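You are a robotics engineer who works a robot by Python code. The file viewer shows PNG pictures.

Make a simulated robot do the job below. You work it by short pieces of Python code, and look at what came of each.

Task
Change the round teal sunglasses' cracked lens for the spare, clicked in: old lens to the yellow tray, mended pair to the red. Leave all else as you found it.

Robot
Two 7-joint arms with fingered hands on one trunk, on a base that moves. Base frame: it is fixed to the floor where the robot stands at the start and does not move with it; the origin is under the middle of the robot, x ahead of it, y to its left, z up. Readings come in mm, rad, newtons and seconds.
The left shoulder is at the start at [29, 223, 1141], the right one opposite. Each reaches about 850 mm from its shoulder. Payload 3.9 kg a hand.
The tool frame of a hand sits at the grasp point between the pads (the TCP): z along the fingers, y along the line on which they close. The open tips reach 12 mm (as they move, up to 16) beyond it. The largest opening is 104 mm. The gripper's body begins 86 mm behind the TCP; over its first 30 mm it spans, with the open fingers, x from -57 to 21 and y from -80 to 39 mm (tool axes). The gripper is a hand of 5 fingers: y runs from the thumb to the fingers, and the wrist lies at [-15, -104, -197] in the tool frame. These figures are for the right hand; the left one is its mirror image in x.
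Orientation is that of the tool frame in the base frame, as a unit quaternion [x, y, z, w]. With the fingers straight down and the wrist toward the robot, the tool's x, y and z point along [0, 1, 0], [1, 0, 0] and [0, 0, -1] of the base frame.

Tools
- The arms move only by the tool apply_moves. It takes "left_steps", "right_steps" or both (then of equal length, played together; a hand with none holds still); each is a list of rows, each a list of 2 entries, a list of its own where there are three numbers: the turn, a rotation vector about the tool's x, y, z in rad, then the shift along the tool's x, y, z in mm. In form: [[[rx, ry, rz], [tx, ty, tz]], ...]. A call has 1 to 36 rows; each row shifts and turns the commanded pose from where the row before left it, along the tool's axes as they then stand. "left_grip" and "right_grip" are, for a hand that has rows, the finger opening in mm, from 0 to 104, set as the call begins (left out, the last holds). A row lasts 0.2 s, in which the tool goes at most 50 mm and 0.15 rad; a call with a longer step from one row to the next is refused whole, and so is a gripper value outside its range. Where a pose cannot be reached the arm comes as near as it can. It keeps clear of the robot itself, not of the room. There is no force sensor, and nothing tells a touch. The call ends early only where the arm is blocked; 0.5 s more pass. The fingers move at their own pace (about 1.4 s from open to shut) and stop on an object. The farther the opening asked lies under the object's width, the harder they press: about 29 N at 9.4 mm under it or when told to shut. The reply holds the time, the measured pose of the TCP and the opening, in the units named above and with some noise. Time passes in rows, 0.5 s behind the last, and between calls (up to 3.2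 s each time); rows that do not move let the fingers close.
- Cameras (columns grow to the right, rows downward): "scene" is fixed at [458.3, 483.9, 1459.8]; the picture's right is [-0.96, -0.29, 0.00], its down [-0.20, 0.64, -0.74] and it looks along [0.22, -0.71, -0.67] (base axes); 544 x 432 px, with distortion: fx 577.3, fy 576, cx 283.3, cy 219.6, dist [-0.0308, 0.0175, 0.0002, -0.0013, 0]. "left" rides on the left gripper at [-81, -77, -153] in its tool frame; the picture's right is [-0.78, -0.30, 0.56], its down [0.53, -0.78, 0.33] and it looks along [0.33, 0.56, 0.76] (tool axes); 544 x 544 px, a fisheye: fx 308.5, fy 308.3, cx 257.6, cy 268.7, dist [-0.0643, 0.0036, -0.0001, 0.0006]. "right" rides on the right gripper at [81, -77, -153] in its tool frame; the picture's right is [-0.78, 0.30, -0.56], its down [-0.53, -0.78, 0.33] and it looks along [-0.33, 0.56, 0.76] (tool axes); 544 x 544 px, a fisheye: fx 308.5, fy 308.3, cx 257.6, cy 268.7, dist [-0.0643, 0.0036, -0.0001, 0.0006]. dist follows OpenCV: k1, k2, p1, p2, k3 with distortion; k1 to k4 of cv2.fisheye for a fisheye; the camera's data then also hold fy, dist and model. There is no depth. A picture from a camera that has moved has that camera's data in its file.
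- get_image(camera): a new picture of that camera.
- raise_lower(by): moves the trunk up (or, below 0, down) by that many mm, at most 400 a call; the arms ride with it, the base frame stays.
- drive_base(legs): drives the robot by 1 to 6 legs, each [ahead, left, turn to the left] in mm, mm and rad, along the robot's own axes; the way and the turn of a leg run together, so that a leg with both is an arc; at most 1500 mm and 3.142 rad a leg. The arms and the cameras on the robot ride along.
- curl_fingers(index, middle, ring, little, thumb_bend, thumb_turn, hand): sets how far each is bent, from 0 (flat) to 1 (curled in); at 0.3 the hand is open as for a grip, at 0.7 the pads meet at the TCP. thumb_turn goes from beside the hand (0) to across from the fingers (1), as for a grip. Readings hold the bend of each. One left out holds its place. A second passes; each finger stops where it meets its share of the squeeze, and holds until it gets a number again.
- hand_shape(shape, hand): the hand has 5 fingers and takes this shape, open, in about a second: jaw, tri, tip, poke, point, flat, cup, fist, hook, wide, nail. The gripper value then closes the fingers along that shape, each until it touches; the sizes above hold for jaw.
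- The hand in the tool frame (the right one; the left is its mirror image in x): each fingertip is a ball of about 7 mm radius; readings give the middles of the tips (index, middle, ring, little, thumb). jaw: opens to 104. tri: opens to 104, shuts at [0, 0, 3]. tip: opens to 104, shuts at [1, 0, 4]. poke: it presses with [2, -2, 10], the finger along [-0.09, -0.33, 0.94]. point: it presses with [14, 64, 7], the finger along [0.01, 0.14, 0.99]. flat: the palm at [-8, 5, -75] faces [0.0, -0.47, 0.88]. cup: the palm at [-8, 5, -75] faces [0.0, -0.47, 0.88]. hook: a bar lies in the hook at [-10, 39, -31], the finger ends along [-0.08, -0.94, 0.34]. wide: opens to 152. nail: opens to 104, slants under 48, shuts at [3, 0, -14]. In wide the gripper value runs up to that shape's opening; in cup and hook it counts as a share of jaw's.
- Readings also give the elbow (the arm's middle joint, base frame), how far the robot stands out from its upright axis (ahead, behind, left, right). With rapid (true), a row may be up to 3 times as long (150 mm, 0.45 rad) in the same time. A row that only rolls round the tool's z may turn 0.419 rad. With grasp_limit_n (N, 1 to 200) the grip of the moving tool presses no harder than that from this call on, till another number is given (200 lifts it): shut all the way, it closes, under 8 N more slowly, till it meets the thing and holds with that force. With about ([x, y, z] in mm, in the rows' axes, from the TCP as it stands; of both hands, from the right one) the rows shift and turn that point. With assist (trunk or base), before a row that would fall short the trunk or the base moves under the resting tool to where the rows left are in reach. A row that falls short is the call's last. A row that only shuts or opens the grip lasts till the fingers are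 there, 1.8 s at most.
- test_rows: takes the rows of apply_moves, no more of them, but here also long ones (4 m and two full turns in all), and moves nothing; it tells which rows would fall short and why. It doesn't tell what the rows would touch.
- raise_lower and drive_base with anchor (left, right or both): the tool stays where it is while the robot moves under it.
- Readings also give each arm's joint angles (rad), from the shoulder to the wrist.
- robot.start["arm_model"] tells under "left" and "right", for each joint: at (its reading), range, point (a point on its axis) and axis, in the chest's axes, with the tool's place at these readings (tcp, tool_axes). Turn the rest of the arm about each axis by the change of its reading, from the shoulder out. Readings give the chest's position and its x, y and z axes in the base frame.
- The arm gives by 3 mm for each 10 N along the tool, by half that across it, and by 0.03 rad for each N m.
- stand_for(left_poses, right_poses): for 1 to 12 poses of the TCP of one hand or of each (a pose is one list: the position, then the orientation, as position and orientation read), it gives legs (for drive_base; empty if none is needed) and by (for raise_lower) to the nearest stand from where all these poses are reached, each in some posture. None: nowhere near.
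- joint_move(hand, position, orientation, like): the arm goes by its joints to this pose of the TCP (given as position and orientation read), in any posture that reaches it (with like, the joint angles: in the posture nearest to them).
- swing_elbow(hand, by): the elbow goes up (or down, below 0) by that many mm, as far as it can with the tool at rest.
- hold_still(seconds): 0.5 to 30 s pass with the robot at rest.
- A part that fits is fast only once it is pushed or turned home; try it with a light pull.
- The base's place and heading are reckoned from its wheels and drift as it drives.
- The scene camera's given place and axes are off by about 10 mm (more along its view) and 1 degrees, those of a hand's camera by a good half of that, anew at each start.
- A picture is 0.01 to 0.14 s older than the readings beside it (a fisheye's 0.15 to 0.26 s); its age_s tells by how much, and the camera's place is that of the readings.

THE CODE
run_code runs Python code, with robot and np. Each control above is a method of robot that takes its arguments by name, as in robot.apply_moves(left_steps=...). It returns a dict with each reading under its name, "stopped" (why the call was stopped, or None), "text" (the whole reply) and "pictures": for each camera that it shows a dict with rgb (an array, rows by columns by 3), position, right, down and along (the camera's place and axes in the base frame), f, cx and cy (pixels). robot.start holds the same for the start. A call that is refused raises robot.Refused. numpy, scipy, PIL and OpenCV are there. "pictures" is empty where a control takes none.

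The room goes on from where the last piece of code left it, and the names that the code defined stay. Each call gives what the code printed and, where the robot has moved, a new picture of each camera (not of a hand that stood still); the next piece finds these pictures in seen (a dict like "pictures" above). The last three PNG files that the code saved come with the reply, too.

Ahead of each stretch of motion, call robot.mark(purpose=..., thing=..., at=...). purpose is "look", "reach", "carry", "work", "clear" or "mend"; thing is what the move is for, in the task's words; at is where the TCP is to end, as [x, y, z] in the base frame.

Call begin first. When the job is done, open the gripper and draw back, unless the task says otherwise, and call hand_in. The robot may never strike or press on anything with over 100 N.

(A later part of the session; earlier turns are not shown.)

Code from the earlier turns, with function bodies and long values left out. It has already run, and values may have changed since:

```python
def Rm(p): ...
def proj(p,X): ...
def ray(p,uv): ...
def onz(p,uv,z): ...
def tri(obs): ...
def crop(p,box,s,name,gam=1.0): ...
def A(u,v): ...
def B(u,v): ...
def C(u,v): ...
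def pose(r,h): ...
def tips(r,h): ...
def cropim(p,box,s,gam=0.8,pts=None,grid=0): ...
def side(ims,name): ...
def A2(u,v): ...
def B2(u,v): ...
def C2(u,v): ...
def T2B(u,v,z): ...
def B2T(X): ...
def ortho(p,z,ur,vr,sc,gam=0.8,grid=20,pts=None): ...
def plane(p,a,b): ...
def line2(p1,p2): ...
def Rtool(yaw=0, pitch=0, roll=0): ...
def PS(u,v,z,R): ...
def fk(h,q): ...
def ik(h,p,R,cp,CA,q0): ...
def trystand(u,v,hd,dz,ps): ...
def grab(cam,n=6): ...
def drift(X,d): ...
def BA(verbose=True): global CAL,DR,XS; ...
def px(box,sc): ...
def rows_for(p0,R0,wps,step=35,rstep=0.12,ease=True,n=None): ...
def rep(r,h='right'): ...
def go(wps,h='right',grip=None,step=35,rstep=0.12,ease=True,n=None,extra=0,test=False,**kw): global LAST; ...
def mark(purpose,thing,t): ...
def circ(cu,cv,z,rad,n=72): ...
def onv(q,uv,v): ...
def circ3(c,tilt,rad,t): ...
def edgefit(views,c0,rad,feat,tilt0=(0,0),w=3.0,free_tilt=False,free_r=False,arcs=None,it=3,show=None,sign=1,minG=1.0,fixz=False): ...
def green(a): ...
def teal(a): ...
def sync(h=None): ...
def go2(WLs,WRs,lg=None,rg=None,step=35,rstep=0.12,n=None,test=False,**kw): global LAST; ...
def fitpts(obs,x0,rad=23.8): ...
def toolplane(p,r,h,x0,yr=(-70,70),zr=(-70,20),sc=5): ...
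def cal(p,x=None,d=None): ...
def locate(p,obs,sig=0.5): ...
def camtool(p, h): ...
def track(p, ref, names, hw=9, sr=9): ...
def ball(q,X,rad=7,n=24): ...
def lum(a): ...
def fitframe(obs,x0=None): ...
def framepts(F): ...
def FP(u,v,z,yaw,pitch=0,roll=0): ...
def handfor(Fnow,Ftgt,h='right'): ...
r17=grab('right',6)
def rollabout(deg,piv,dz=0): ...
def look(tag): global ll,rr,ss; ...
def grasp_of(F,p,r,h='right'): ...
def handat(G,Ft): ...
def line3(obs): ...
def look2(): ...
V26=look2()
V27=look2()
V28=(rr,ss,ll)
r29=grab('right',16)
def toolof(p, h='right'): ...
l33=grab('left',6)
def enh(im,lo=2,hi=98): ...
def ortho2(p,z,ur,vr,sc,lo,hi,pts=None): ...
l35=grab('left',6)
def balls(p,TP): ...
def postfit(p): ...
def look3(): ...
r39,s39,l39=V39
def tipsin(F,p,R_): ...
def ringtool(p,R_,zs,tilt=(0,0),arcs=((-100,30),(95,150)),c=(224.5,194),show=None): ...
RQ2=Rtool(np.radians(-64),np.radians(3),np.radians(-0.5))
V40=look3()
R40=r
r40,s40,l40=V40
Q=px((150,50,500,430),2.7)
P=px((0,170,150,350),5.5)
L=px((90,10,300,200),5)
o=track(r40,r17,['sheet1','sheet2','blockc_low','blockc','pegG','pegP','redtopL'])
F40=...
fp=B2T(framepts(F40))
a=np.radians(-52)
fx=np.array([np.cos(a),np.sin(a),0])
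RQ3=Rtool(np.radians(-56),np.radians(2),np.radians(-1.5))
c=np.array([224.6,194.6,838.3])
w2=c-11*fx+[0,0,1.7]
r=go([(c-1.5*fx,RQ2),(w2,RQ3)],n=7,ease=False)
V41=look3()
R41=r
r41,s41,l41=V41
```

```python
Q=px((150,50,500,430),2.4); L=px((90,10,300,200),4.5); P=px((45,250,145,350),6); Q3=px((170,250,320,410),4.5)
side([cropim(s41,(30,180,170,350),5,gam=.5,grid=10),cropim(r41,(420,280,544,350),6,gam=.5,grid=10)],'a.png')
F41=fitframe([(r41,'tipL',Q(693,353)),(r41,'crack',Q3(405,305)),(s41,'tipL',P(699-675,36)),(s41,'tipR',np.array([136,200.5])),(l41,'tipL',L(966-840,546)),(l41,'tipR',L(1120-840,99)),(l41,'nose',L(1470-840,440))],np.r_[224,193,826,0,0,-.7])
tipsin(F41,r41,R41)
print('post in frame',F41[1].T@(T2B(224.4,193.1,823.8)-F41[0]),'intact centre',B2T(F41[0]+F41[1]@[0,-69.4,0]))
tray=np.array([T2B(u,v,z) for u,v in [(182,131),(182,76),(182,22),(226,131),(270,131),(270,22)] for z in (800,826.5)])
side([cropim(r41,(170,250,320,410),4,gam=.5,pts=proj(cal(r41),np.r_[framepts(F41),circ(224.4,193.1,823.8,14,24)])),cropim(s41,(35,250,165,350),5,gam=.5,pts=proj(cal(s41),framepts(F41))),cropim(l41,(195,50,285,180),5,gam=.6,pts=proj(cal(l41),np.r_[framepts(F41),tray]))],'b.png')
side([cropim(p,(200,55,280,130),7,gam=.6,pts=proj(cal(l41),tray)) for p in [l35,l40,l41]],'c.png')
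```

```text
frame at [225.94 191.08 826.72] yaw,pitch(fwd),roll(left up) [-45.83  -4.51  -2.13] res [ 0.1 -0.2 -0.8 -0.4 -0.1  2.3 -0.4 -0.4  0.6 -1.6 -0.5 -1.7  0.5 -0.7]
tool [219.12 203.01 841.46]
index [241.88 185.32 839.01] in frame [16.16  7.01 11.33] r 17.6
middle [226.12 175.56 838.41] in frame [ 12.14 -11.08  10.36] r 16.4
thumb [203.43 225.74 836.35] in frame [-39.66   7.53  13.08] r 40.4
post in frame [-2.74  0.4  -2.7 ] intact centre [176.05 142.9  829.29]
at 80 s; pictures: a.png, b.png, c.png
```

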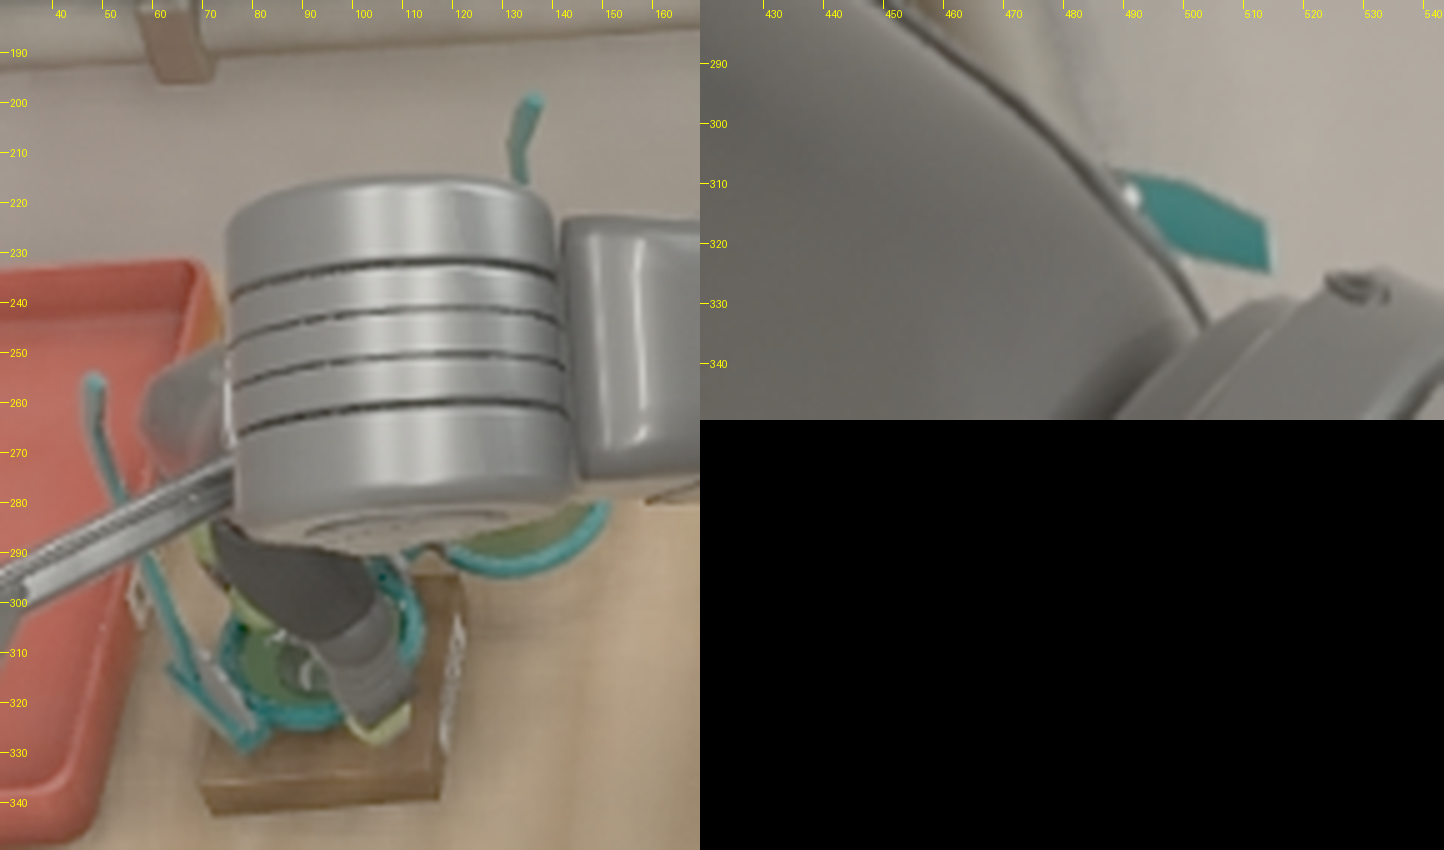

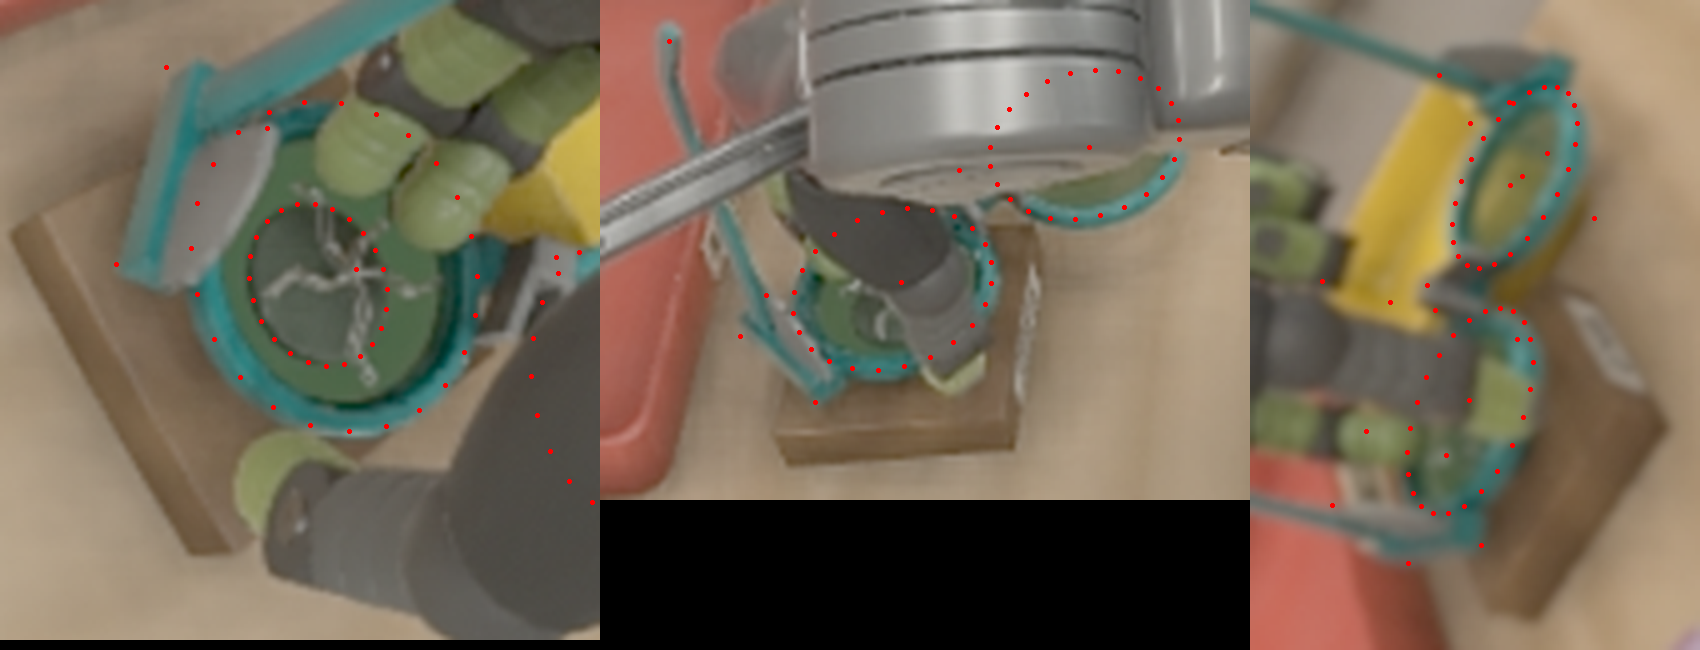

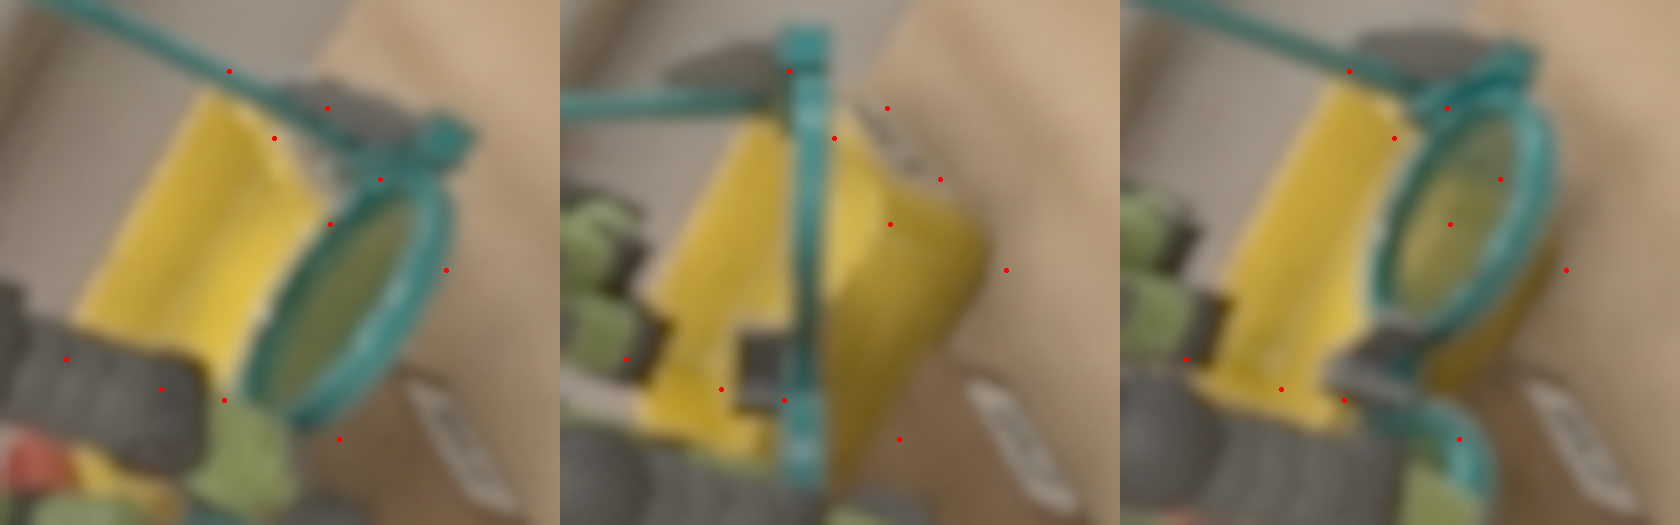

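```python
a=np.radians(-46); fx=np.array([np.cos(a),np.sin(a),0]); fy=np.array([-fx[1],fx[0],0])
tl=(-4.5*fy-2.1*fx)[:2]
ringtool(r41,R41,[826.5,828,829.5],tilt=tl,arcs=((-200,-120),(0,15),(85,175)),c=(226,191),show='a.png')
postfit(r41)
print(B2T(cal(r41)['position']))
side([ortho(r41,828,(185,265),(150,235),7,gam=.5,grid=10),ortho(s41,828,(185,265),(150,235),7,gam=.5,grid=10)],'b.png')
```

```text
826.5 c [228.13 187.98] r 31.23 tool [-0.54 16.88 15.68] tips r,h,dist [(np.float64(14.6), np.float64(11.9), np.float64(15.8)), (np.float64(13.5), np.float64(10.9), np.float64(15.9)), (np.float64(44.1), np.float64(13.6), np.float64(23.5))]
828 c [230.06 187.15] r 32.87 tool [ 0.55 18.71 14.22] tips r,h,dist [(np.float64(12.4), np.float64(10.5), np.float64(16.4)), (np.float64(12.9), np.float64(9.5), np.float64(15.4)), (np.float64(46.0), np.float64(12.2), np.float64(24.3))]
829.5 c [227.4 190.9] r 29.55 tool [ 0.41 14.18 12.54] tips r,h,dist [(np.float64(16.0), np.float64(8.6), np.float64(12.4)), (np.float64(16.1), np.float64(7.7), np.float64(11.8)), (np.float64(41.6), np.float64(10.4), np.float64(19.5))]
circle [224.41 191.93 823.8 ] tilt [-0. -0.] r 14.0 n [36] med 0.36
[243.84 317.2  987.57]
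at 80 s; pictures: a.png, b.png
```

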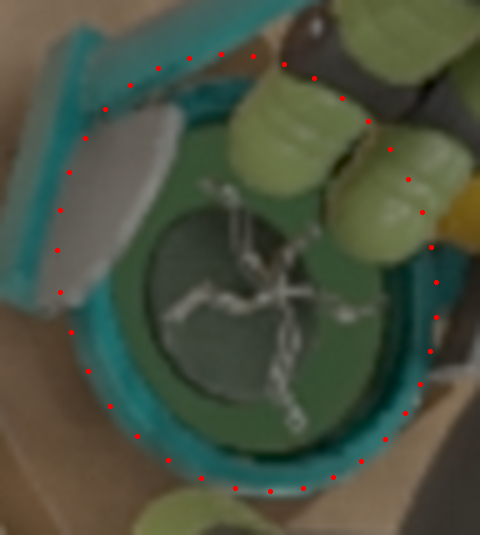

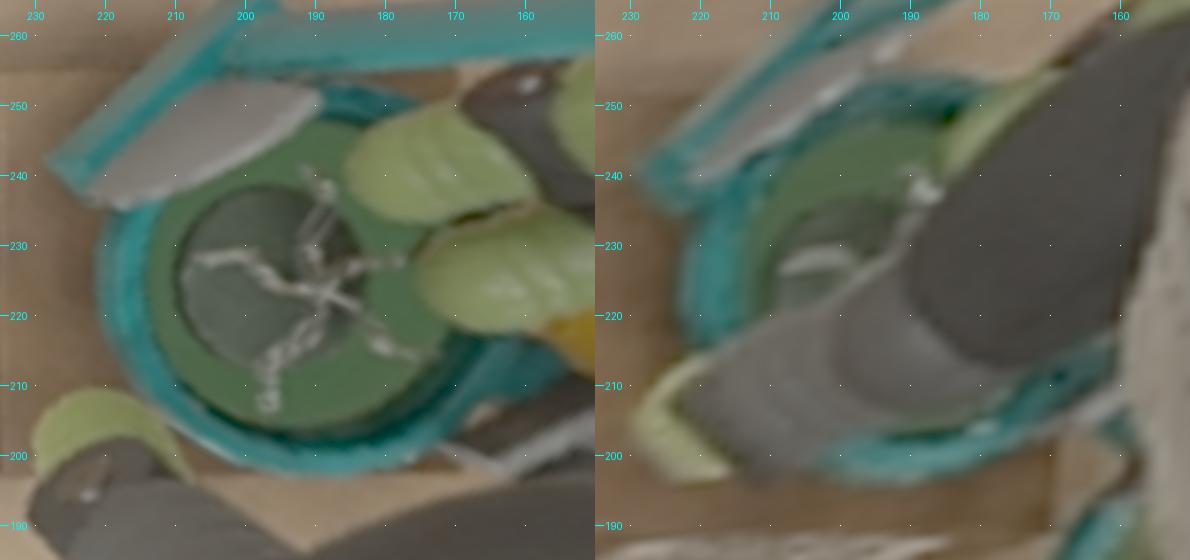

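```python
RQ4=Rtool(np.radians(-50),np.radians(1),np.radians(-3))
mark('work','round teal sunglasses',(224.9,192.6,841))
r=go([((218.8,201.5,845),RQ3),((223.6,193.4,845.5),RQ4),((223.9,193,838.3),RQ4)],grip=36,n=7)
V42=look3(); R42=r; r42,s42,l42=V42
side([cropim(r42,(150,50,544,430),2.2,gam=.5,grid=20),cropim(l42,(90,10,300,200),4.2,gam=.6,grid=10)],'b.png')
side([ortho(r42,827.5,(185,265),(150,235),7,gam=.5,grid=10,pts=B2T(np.array([toolof(r42)[0]+toolof(r42)[1]@t for t in np.array(R42['right_fingertips'])[[0,1,4]]]))),cropim(s42,(30,180,170,350),4,gam=.5,grid=10)],'c.png')
```

```text
stopped None | t 82.2 right T [224.25 191.44 842.1 ] yaw -49.8 z [-0.027, -0.052, -0.998] open 34.8 elbow [-116.  178.  927.] q [0.873, 0.054, -0.709, 1.431, -0.075, -1.761, 1.018]
  tips [[9.6, 25.1, 3.3], [-8.7, 24.2, 4.2], [-25.0, -6.5, -55.4], [-36.2, -8.1, -61.3], [0.0, -25.4, 2.5]] bend [0.56, 0.57, 0.95, 0.96, 0.57, 1.0]
  err [ 0.35 -1.56  3.8 ] rot [-0.23 -0.24  0.18]
at 82 s; pictures: scene, right, a.png, b.png, c.png
```

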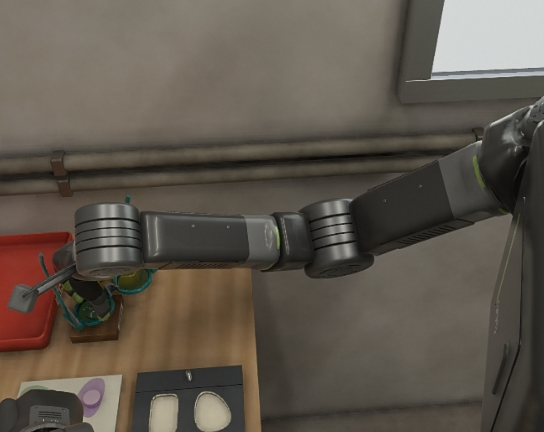

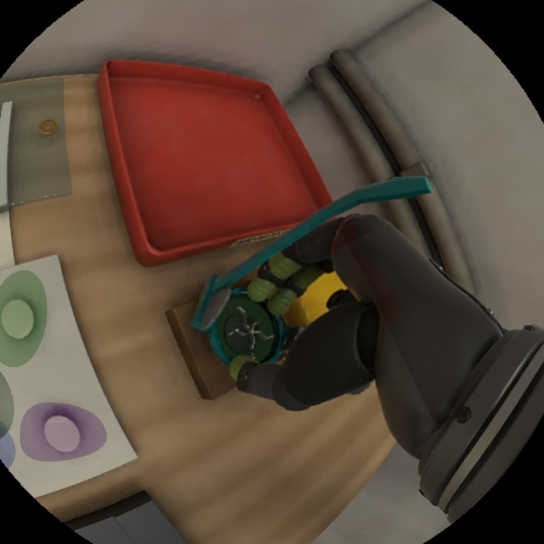

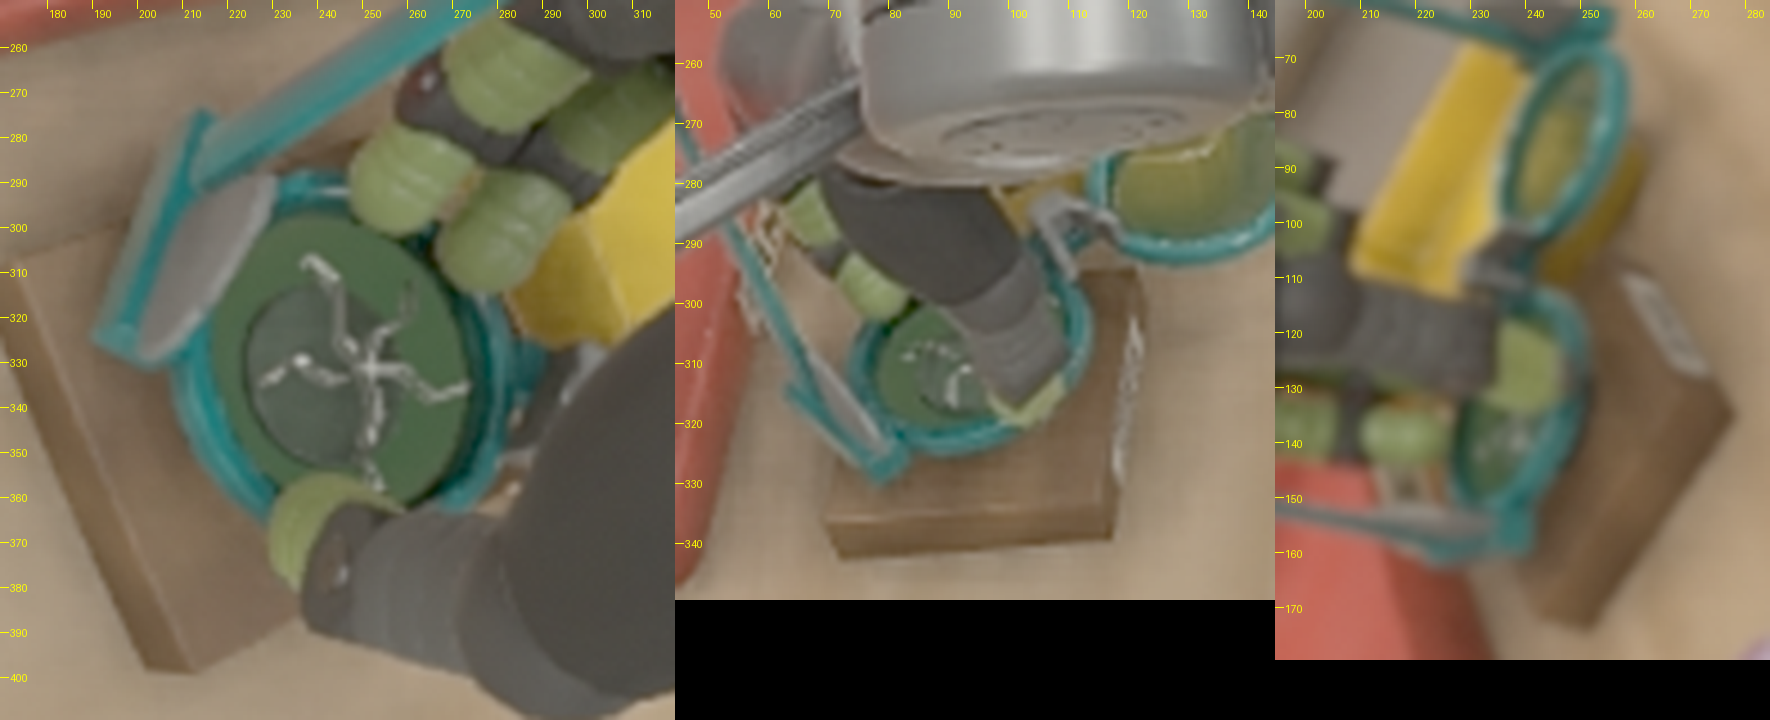

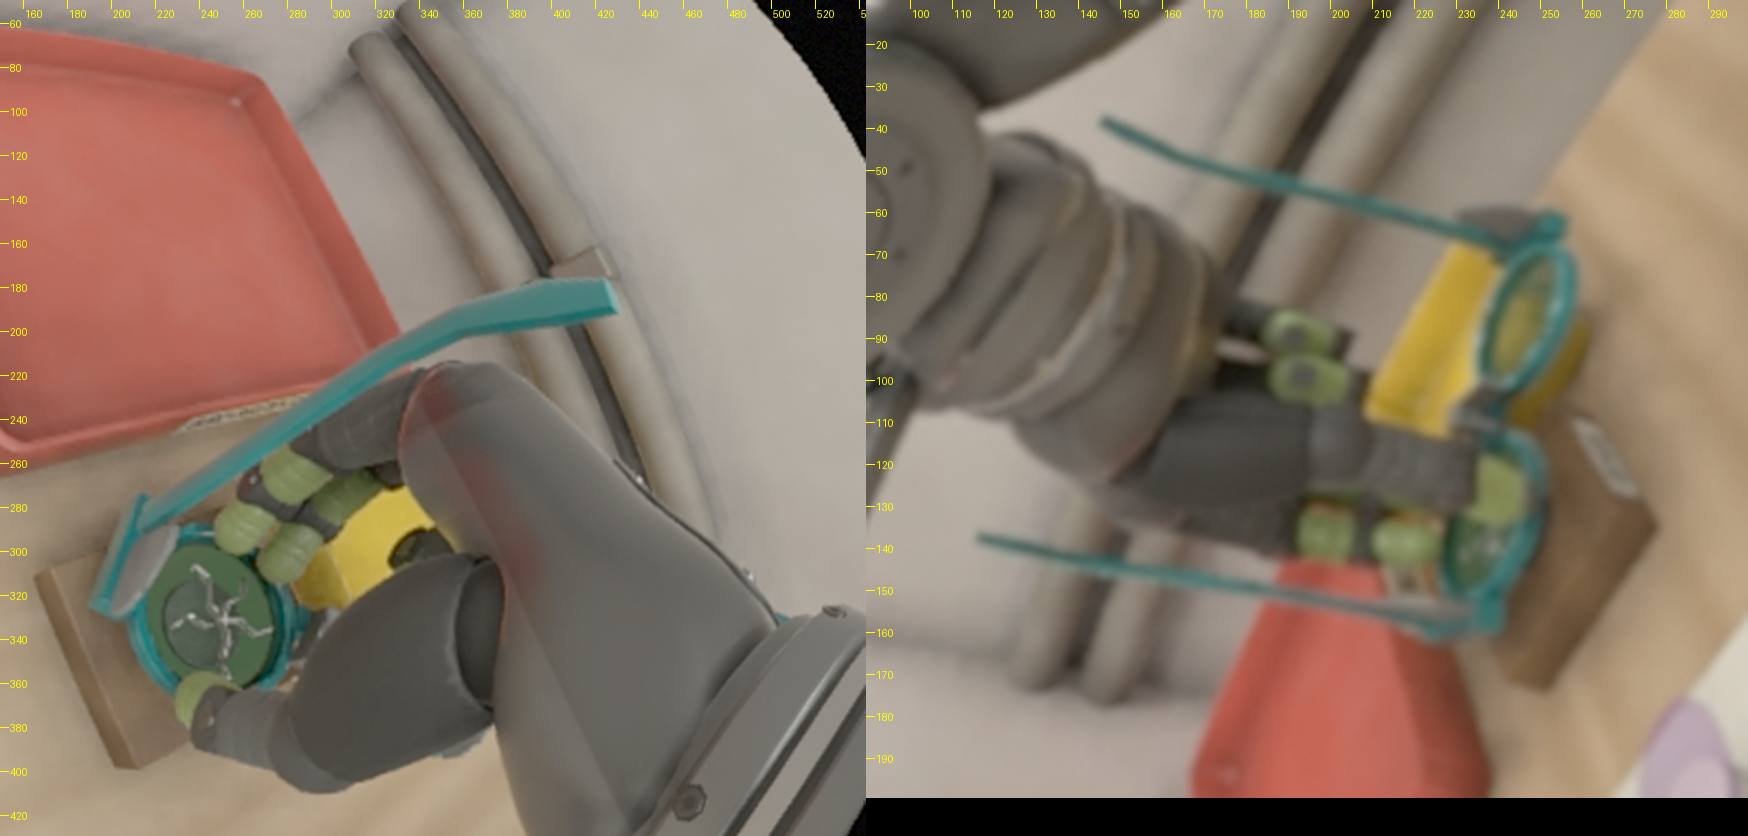

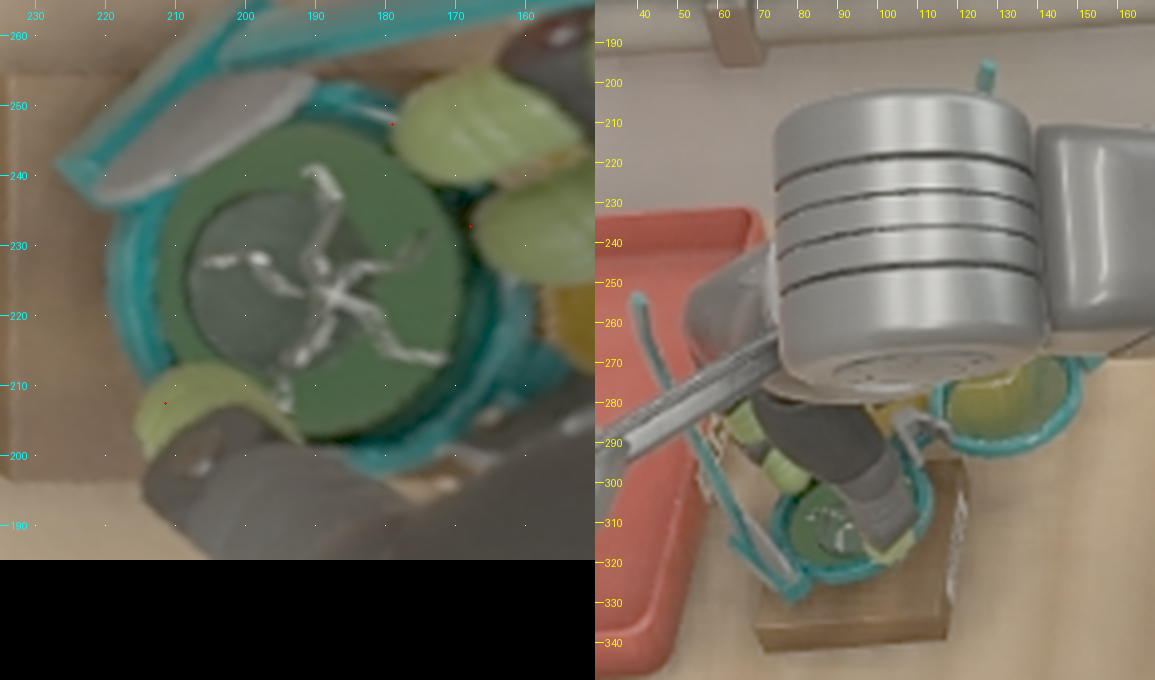

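```python
for nm,p in [('V26',V26[0]),('V27',V27[0]),('V28',V28[0]),('r29',r29),('r39',r39),('r42',r42),('r42b',grab('right',10))]:
    print(nm,B2T(toolof(p)[0]))
for i in range(3):
    g=grab('right',8); print(B2T(toolof(g)[0]))
# edge-on view of the frame from the left camera: ring thickness
cropim(l40,(215,52,250,165),9,gam=.7,grid=5).rotate(90,expand=True).save('a.png')
print(np.linalg.norm(cal(l40)['position']-(F40[0]+F40[1]@[0,-69.4,3]))/308)
```

```text
V26 [227.72 101.91 843.97]
V27 [228.06 102.63 844.45]
V28 [228.34 102.97 844.29]
r29 [228.34 102.97 844.29]
r39 [224.67 194.24 841.18]
r42 [223.83 192.11 841.61]
r42b [223.83 192.11 841.61]
[223.83 192.11 841.61]
[223.83 192.11 841.61]
[223.83 192.11 841.61]
1.331850503206781
at 82 s; pictures: a.png
```

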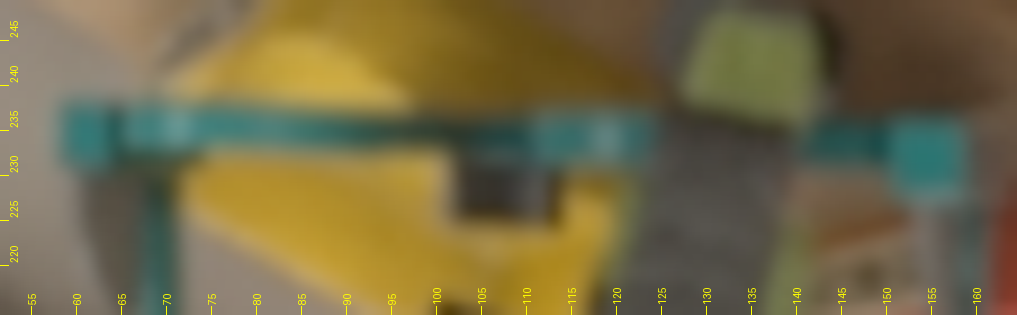

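```python
mark('work','cracked lens',(224.3,192,836))
r=go([((223.9,192.6,832.2),RQ4)],n=3,ease=False,extra=1)
V43=look3(); R43=r; print(B2T(toolof(V43[0])[0]))
```

```text
stopped None | t 83.4 right T [224.89 192.69 838.4 ] yaw -49.8 z [-0.026, -0.054, -0.998] open 36.1 elbow [-118.  182.  925.] q [0.869, 0.052, -0.71, 1.421, -0.08, -1.745, 1.021]
  tips [[9.6, 25.1, 3.3], [-9.3, 24.9, 3.2], [-25.0, -6.5, -55.4], [-36.2, -8.1, -61.3], [-0.7, -27.5, 3.4]] bend [0.55, 0.57, 0.95, 0.96, 0.56, 1.0]
  err [0.99 0.09 6.2 ] rot [-0.33 -0.3   0.18]
[226.3  193.52 836.12]
at 84 s; pictures: scene, right, a.png
```

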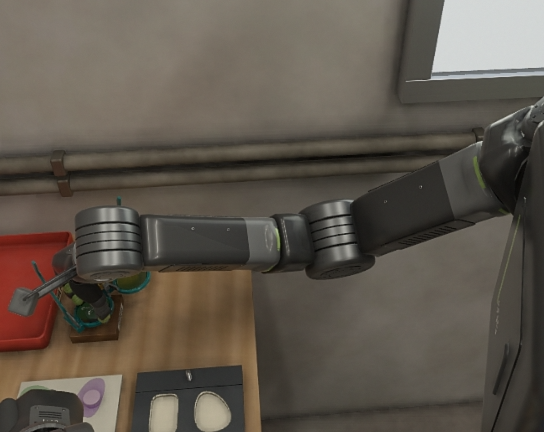

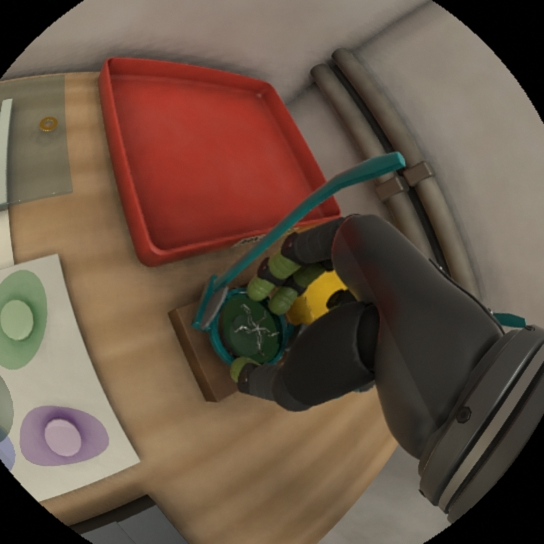

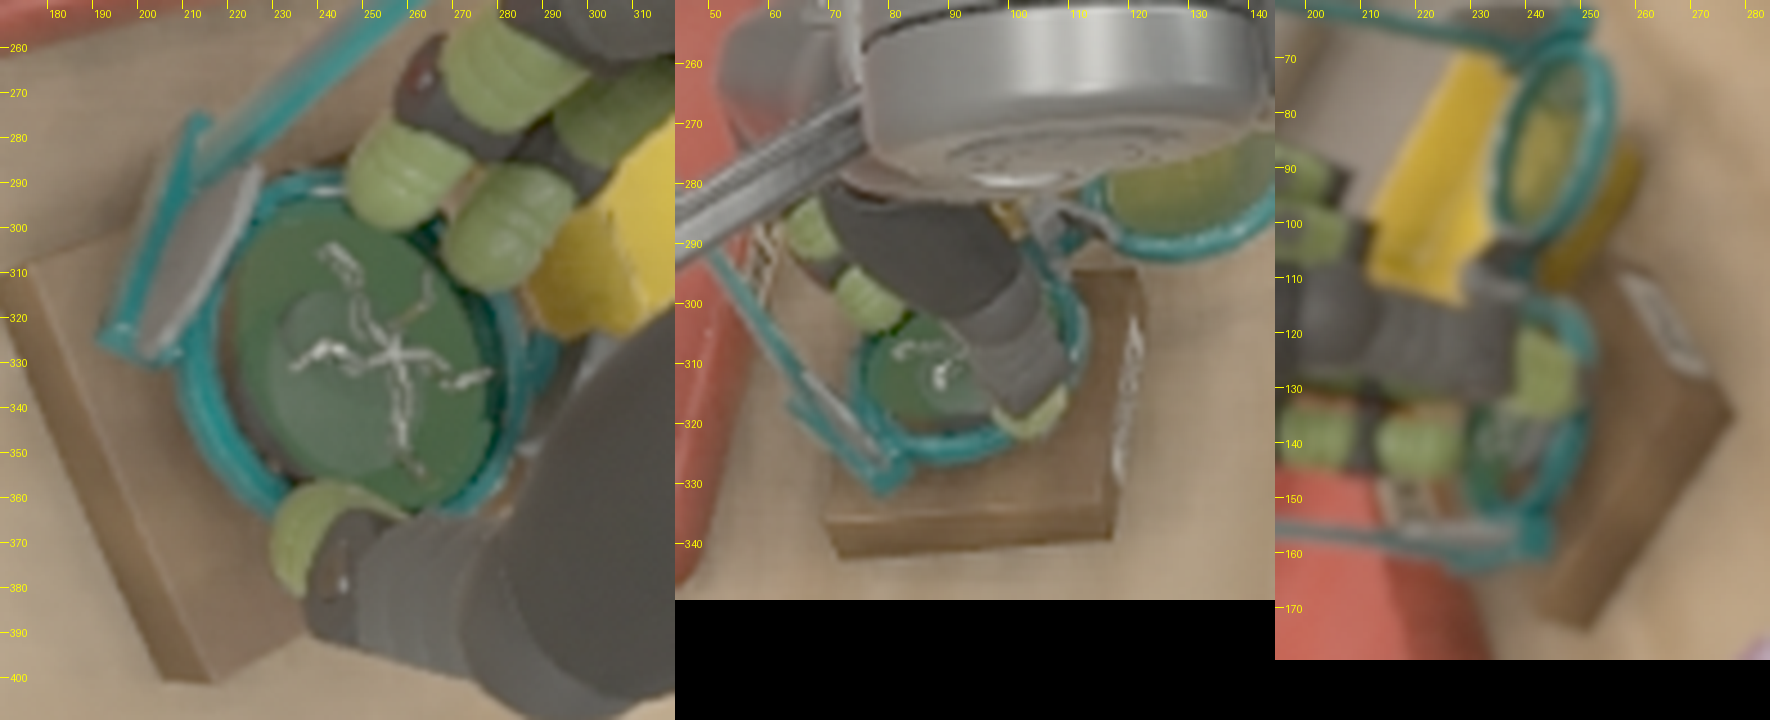

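```python
r43,s43,l43=V43
r43=grab('right',12); s43=grab('scene',12); l43=grab('left',12); l43['fix']=l33['fix']
side([cropim(r43,(195,270,305,385),8,gam=.5,grid=10),cropim(l43,(215,100,265,170),12,gam=.6,grid=10)],'a.png')
side([cropim(r43,(150,50,544,430),2.2,gam=.5,grid=20),cropim(l43,(90,10,300,200),4.2,gam=.6,grid=10)],'b.png')
side([cropim(s43,(60,280,125,340),12,gam=.5,grid=10),cropim(s43,(20,180,170,350),4.5,gam=.5,grid=10)],'c.png')
```

```text
at 84 s; pictures: a.png, b.png, c.png
```

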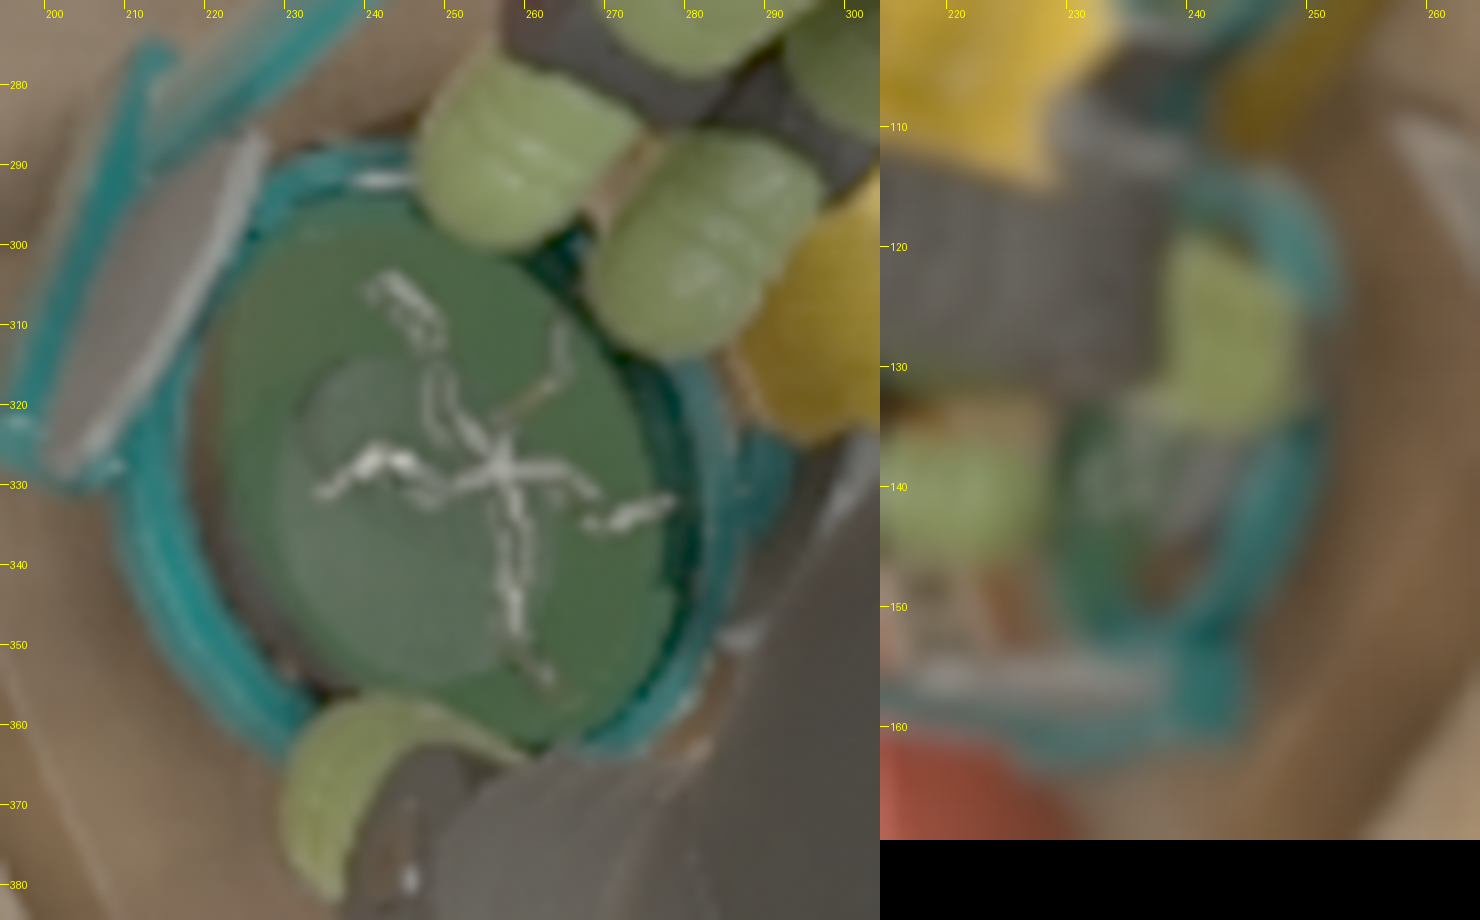

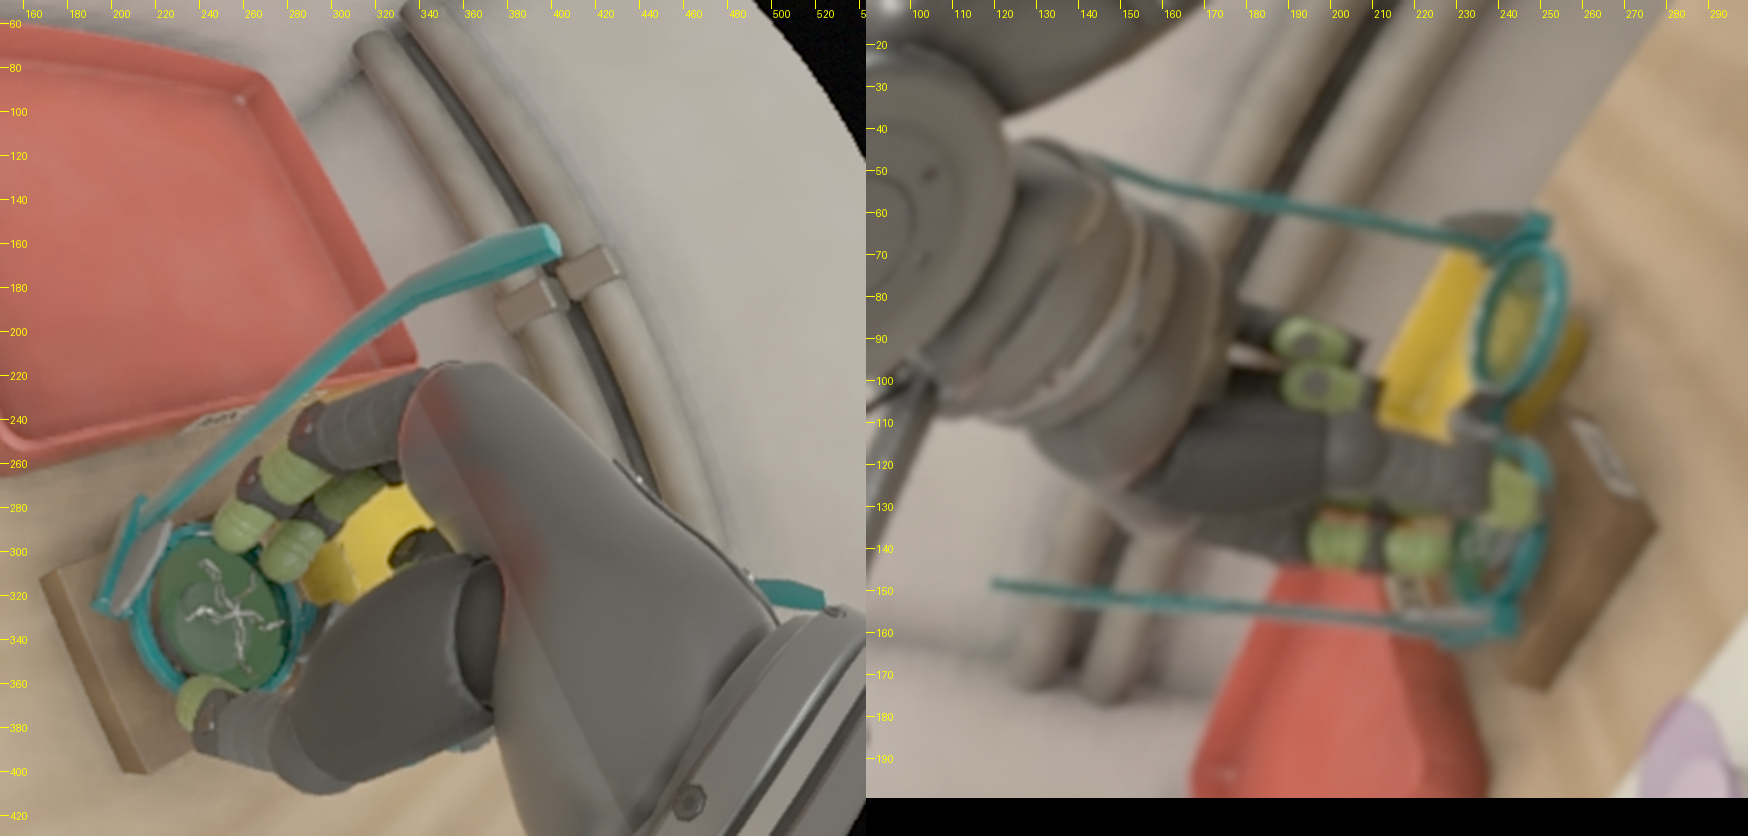

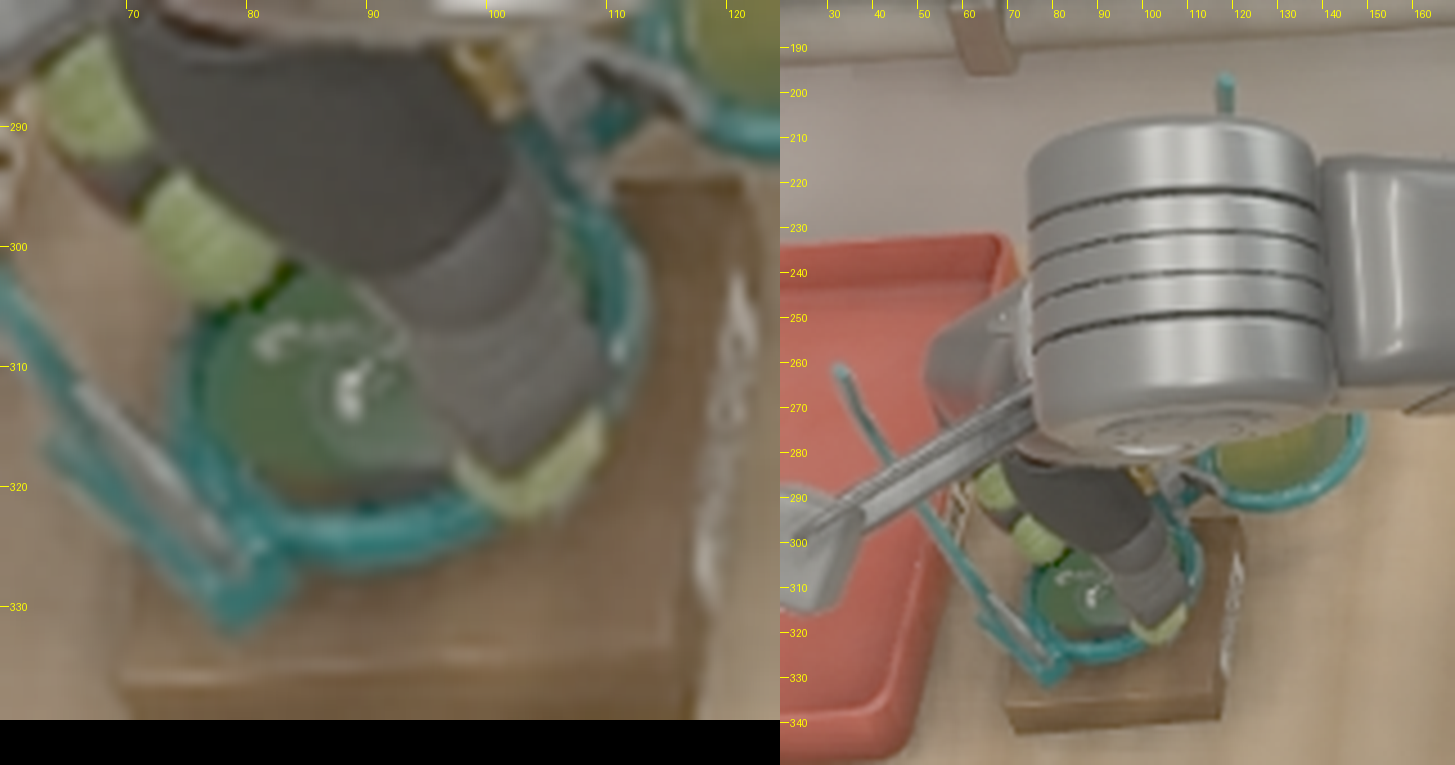

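```python
A=px((195,270,305,385),8); S=px((60,280,125,340),12); Lq=px((215,100,265,170),12)
Er=[A(*p) for p in [(217,400),(222,480),(245,570),(290,650),(335,692),(232,310),(275,235),(340,203),(400,200),(680,600),(660,665),(612,718),(555,742)]]
Es=[S(*p) for p in [(205,380),(225,440),(280,472),(360,476),(430,462)]]
for x0 in [np.r_[225,192,829,0.2,0.2],np.r_[225,192,827,0,0]]:
    xl=fitpts([(r43,Er),(s43,Es)],x0)
Xc,res=tri([(cal(r43),A(500,467)),(cal(s43),S(398,352))]); print('crack',B2T(Xc),res)
Q=px((150,50,544,430),2.2); L=px((90,10,300,200),4.2); P=px((20,180,170,350),4.5)
F43=fitframe([(r43,'tipL',Q(552,242)),(r43,'tipR',Q(824,598)),(s43,'tipL',P(840-780,371)),(s43,'tipR',P(1225-780,79)),(l43,'tipL',L(994-866,584)),(l43,'nose',L(1468-866,410)),(s43,'nose',S(555,75))],np.r_[224,193,820,0,0,-.7])
tipsin(F43,r43,R43)
T_=np.radians(np.arange(0,360,15.)); LP=circ3(xl[:3],xl[3:5],23.8,T_)
side([cropim(r43,(185,265,310,390),5.5,gam=.5,pts=proj(cal(r43),np.r_[framepts(F43),LP])),cropim(s43,(60,280,125,340),9,gam=.5,pts=proj(cal(s43),np.r_[framepts(F43),LP])),cropim(l43,(215,100,265,170),10,gam=.6,pts=proj(cal(l43),LP))],'a.png')
```

```text
fit [227.24 189.89 825.37] [5.53 5.01] 0.7838825963052762
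fit [227.25 189.87 825.39] [5.42 5.1 ] 0.7834480798508957
crack [226.87 191.02 828.39] [array([-2.6,  0.9]), array([ 0.1, -1.2])]
frame at [225.15 189.85 819.07] yaw,pitch(fwd),roll(left up) [-46.17   2.75  -7.65] res [ 0.1 -0.4  0.5 -0.1  0.8  0.4 -0.2  0.9  3.1 -2.8  0.3  1.6  0.3 -0.3]
tool [226.3  193.52 836.12]
index [249.76 180.38 833.01] in frame [23.18  9.09 16.42] r 24.9
middle [235.21 168.36 834.06] in frame [21.72 -9.69 14.89] r 23.8
thumb [207.93 213.88 832.02] in frame [-29.84   2.65  11.99] r 30.0
at 84 s; pictures: a.png
```

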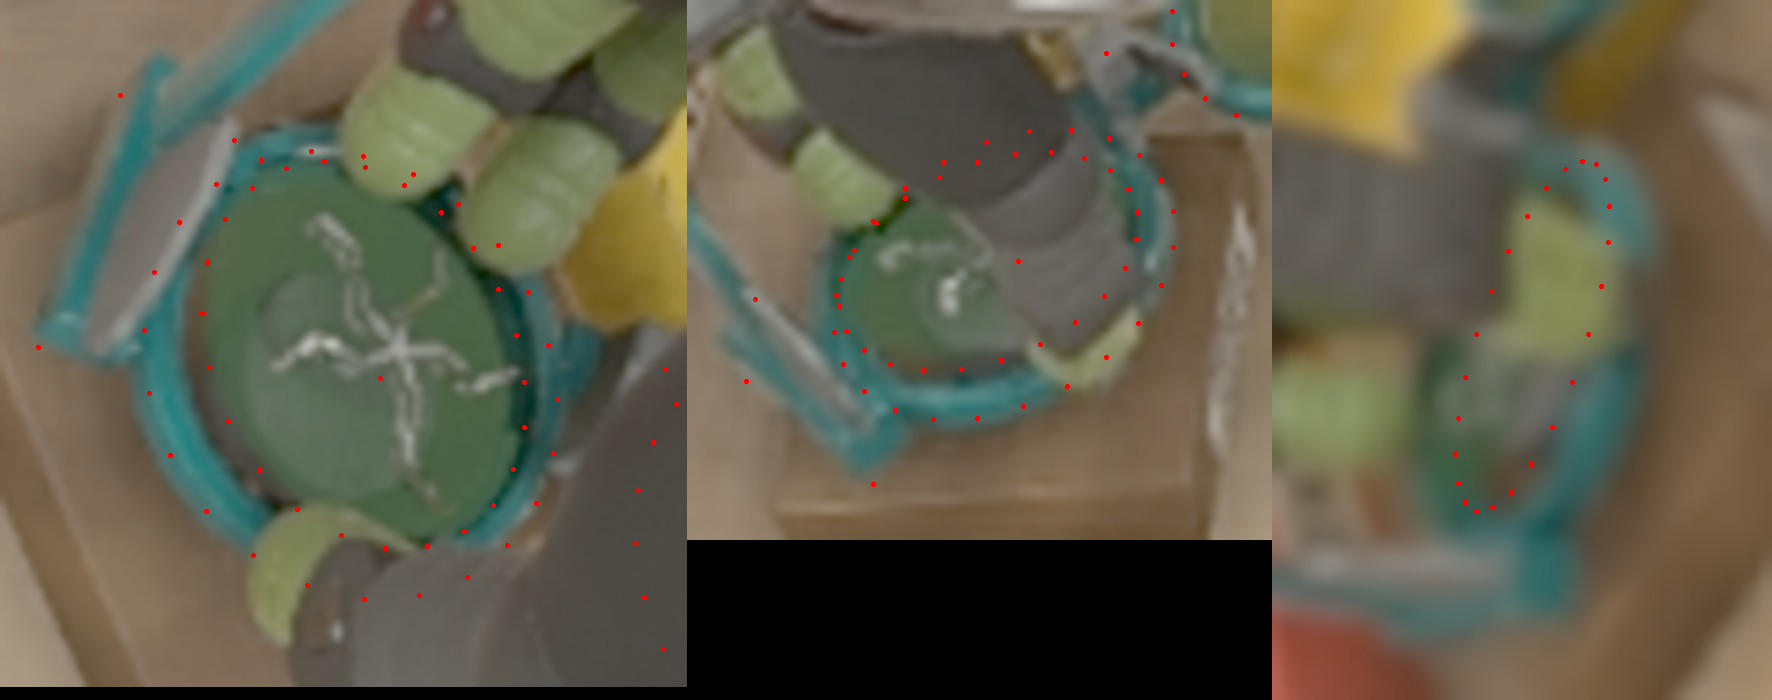

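```python
mark('reach','old lens',(225.5,191.5,840))
r=go([((224.6,192.4,841),RQ4)],n=2,ease=False)
r=go([((225.0,191.0,839.5),RQ4)],n=2,ease=False,grip=48)
def look4():
    rr=grab('right',6); ss=grab('scene',8); ll=grab('left',8); ll['fix']=l33['fix']
    side([cropim(rr,(185,265,315,400),5.5,gam=.5,grid=10),cropim(ss,(60,275,130,340),8.5,gam=.5,grid=10),cropim(ll,(213,95,265,172),9,gam=.6,grid=10)],'a.png'); return rr,ss,ll
V44=look4(); R44=r; r44,s44,l44=V44
def tipdots(p,R_,h='right'):
    Pt,Rt=toolof(p,h); return B2T(np.array([Pt+Rt@t for t in np.array(R_[h+'_fingertips'])[[0,1,4]]]))
print(tipdots(r44,R44))
side([ortho(r44,826,(185,265),(150,235),7,gam=.5,grid=10,pts=tipdots(r44,R44)),ortho(s44,826,(185,265),(150,235),7,gam=.5,grid=10)],'b.png')
```

```text
stopped None | t 84.6 right T [224.68 191.69 843.5 ] yaw -49.9 z [-0.029, -0.053, -0.998] open 34.4 elbow [-116.  182.  924.] q [0.876, 0.052, -0.705, 1.428, -0.075, -1.763, 1.014]
  tips [[9.6, 25.1, 3.3], [-8.5, 26.2, 4.0], [-25.0, -6.5, -55.4], [-36.2, -8.1, -61.3], [-0.4, -25.8, 2.9]] bend [0.56, 0.55, 0.95, 0.96, 0.57, 1.0]
  err [ 0.08 -0.71  2.5 ] rot [-0.3  -0.14  0.08]
stopped None | t 85.4 right T [224.83 191.52 841.5 ] yaw -49.9 z [-0.029, -0.053, -0.998] open 44.6 elbow [-115.  179.  927.] q [0.874, 0.054, -0.705, 1.424, -0.075, -1.758, 1.012]
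  tips [[8.3, 31.0, 3.5], [-9.0, 31.5, 4.4], [-25.0, -6.5, -55.4], [-36.2, -8.1, -61.3], [0.3, -31.5, 3.8]] bend [0.51, 0.51, 0.95, 0.96, 0.53, 1.0]
  err [-0.17  0.52  2.  ] rot [-0.3  -0.14  0.08]
[[252.11 172.58 837.16]
 [239.16 161.07 837.16]
 [205.83 215.32 836.01]]
at 85 s; pictures: scene, right, a.png, b.png
```

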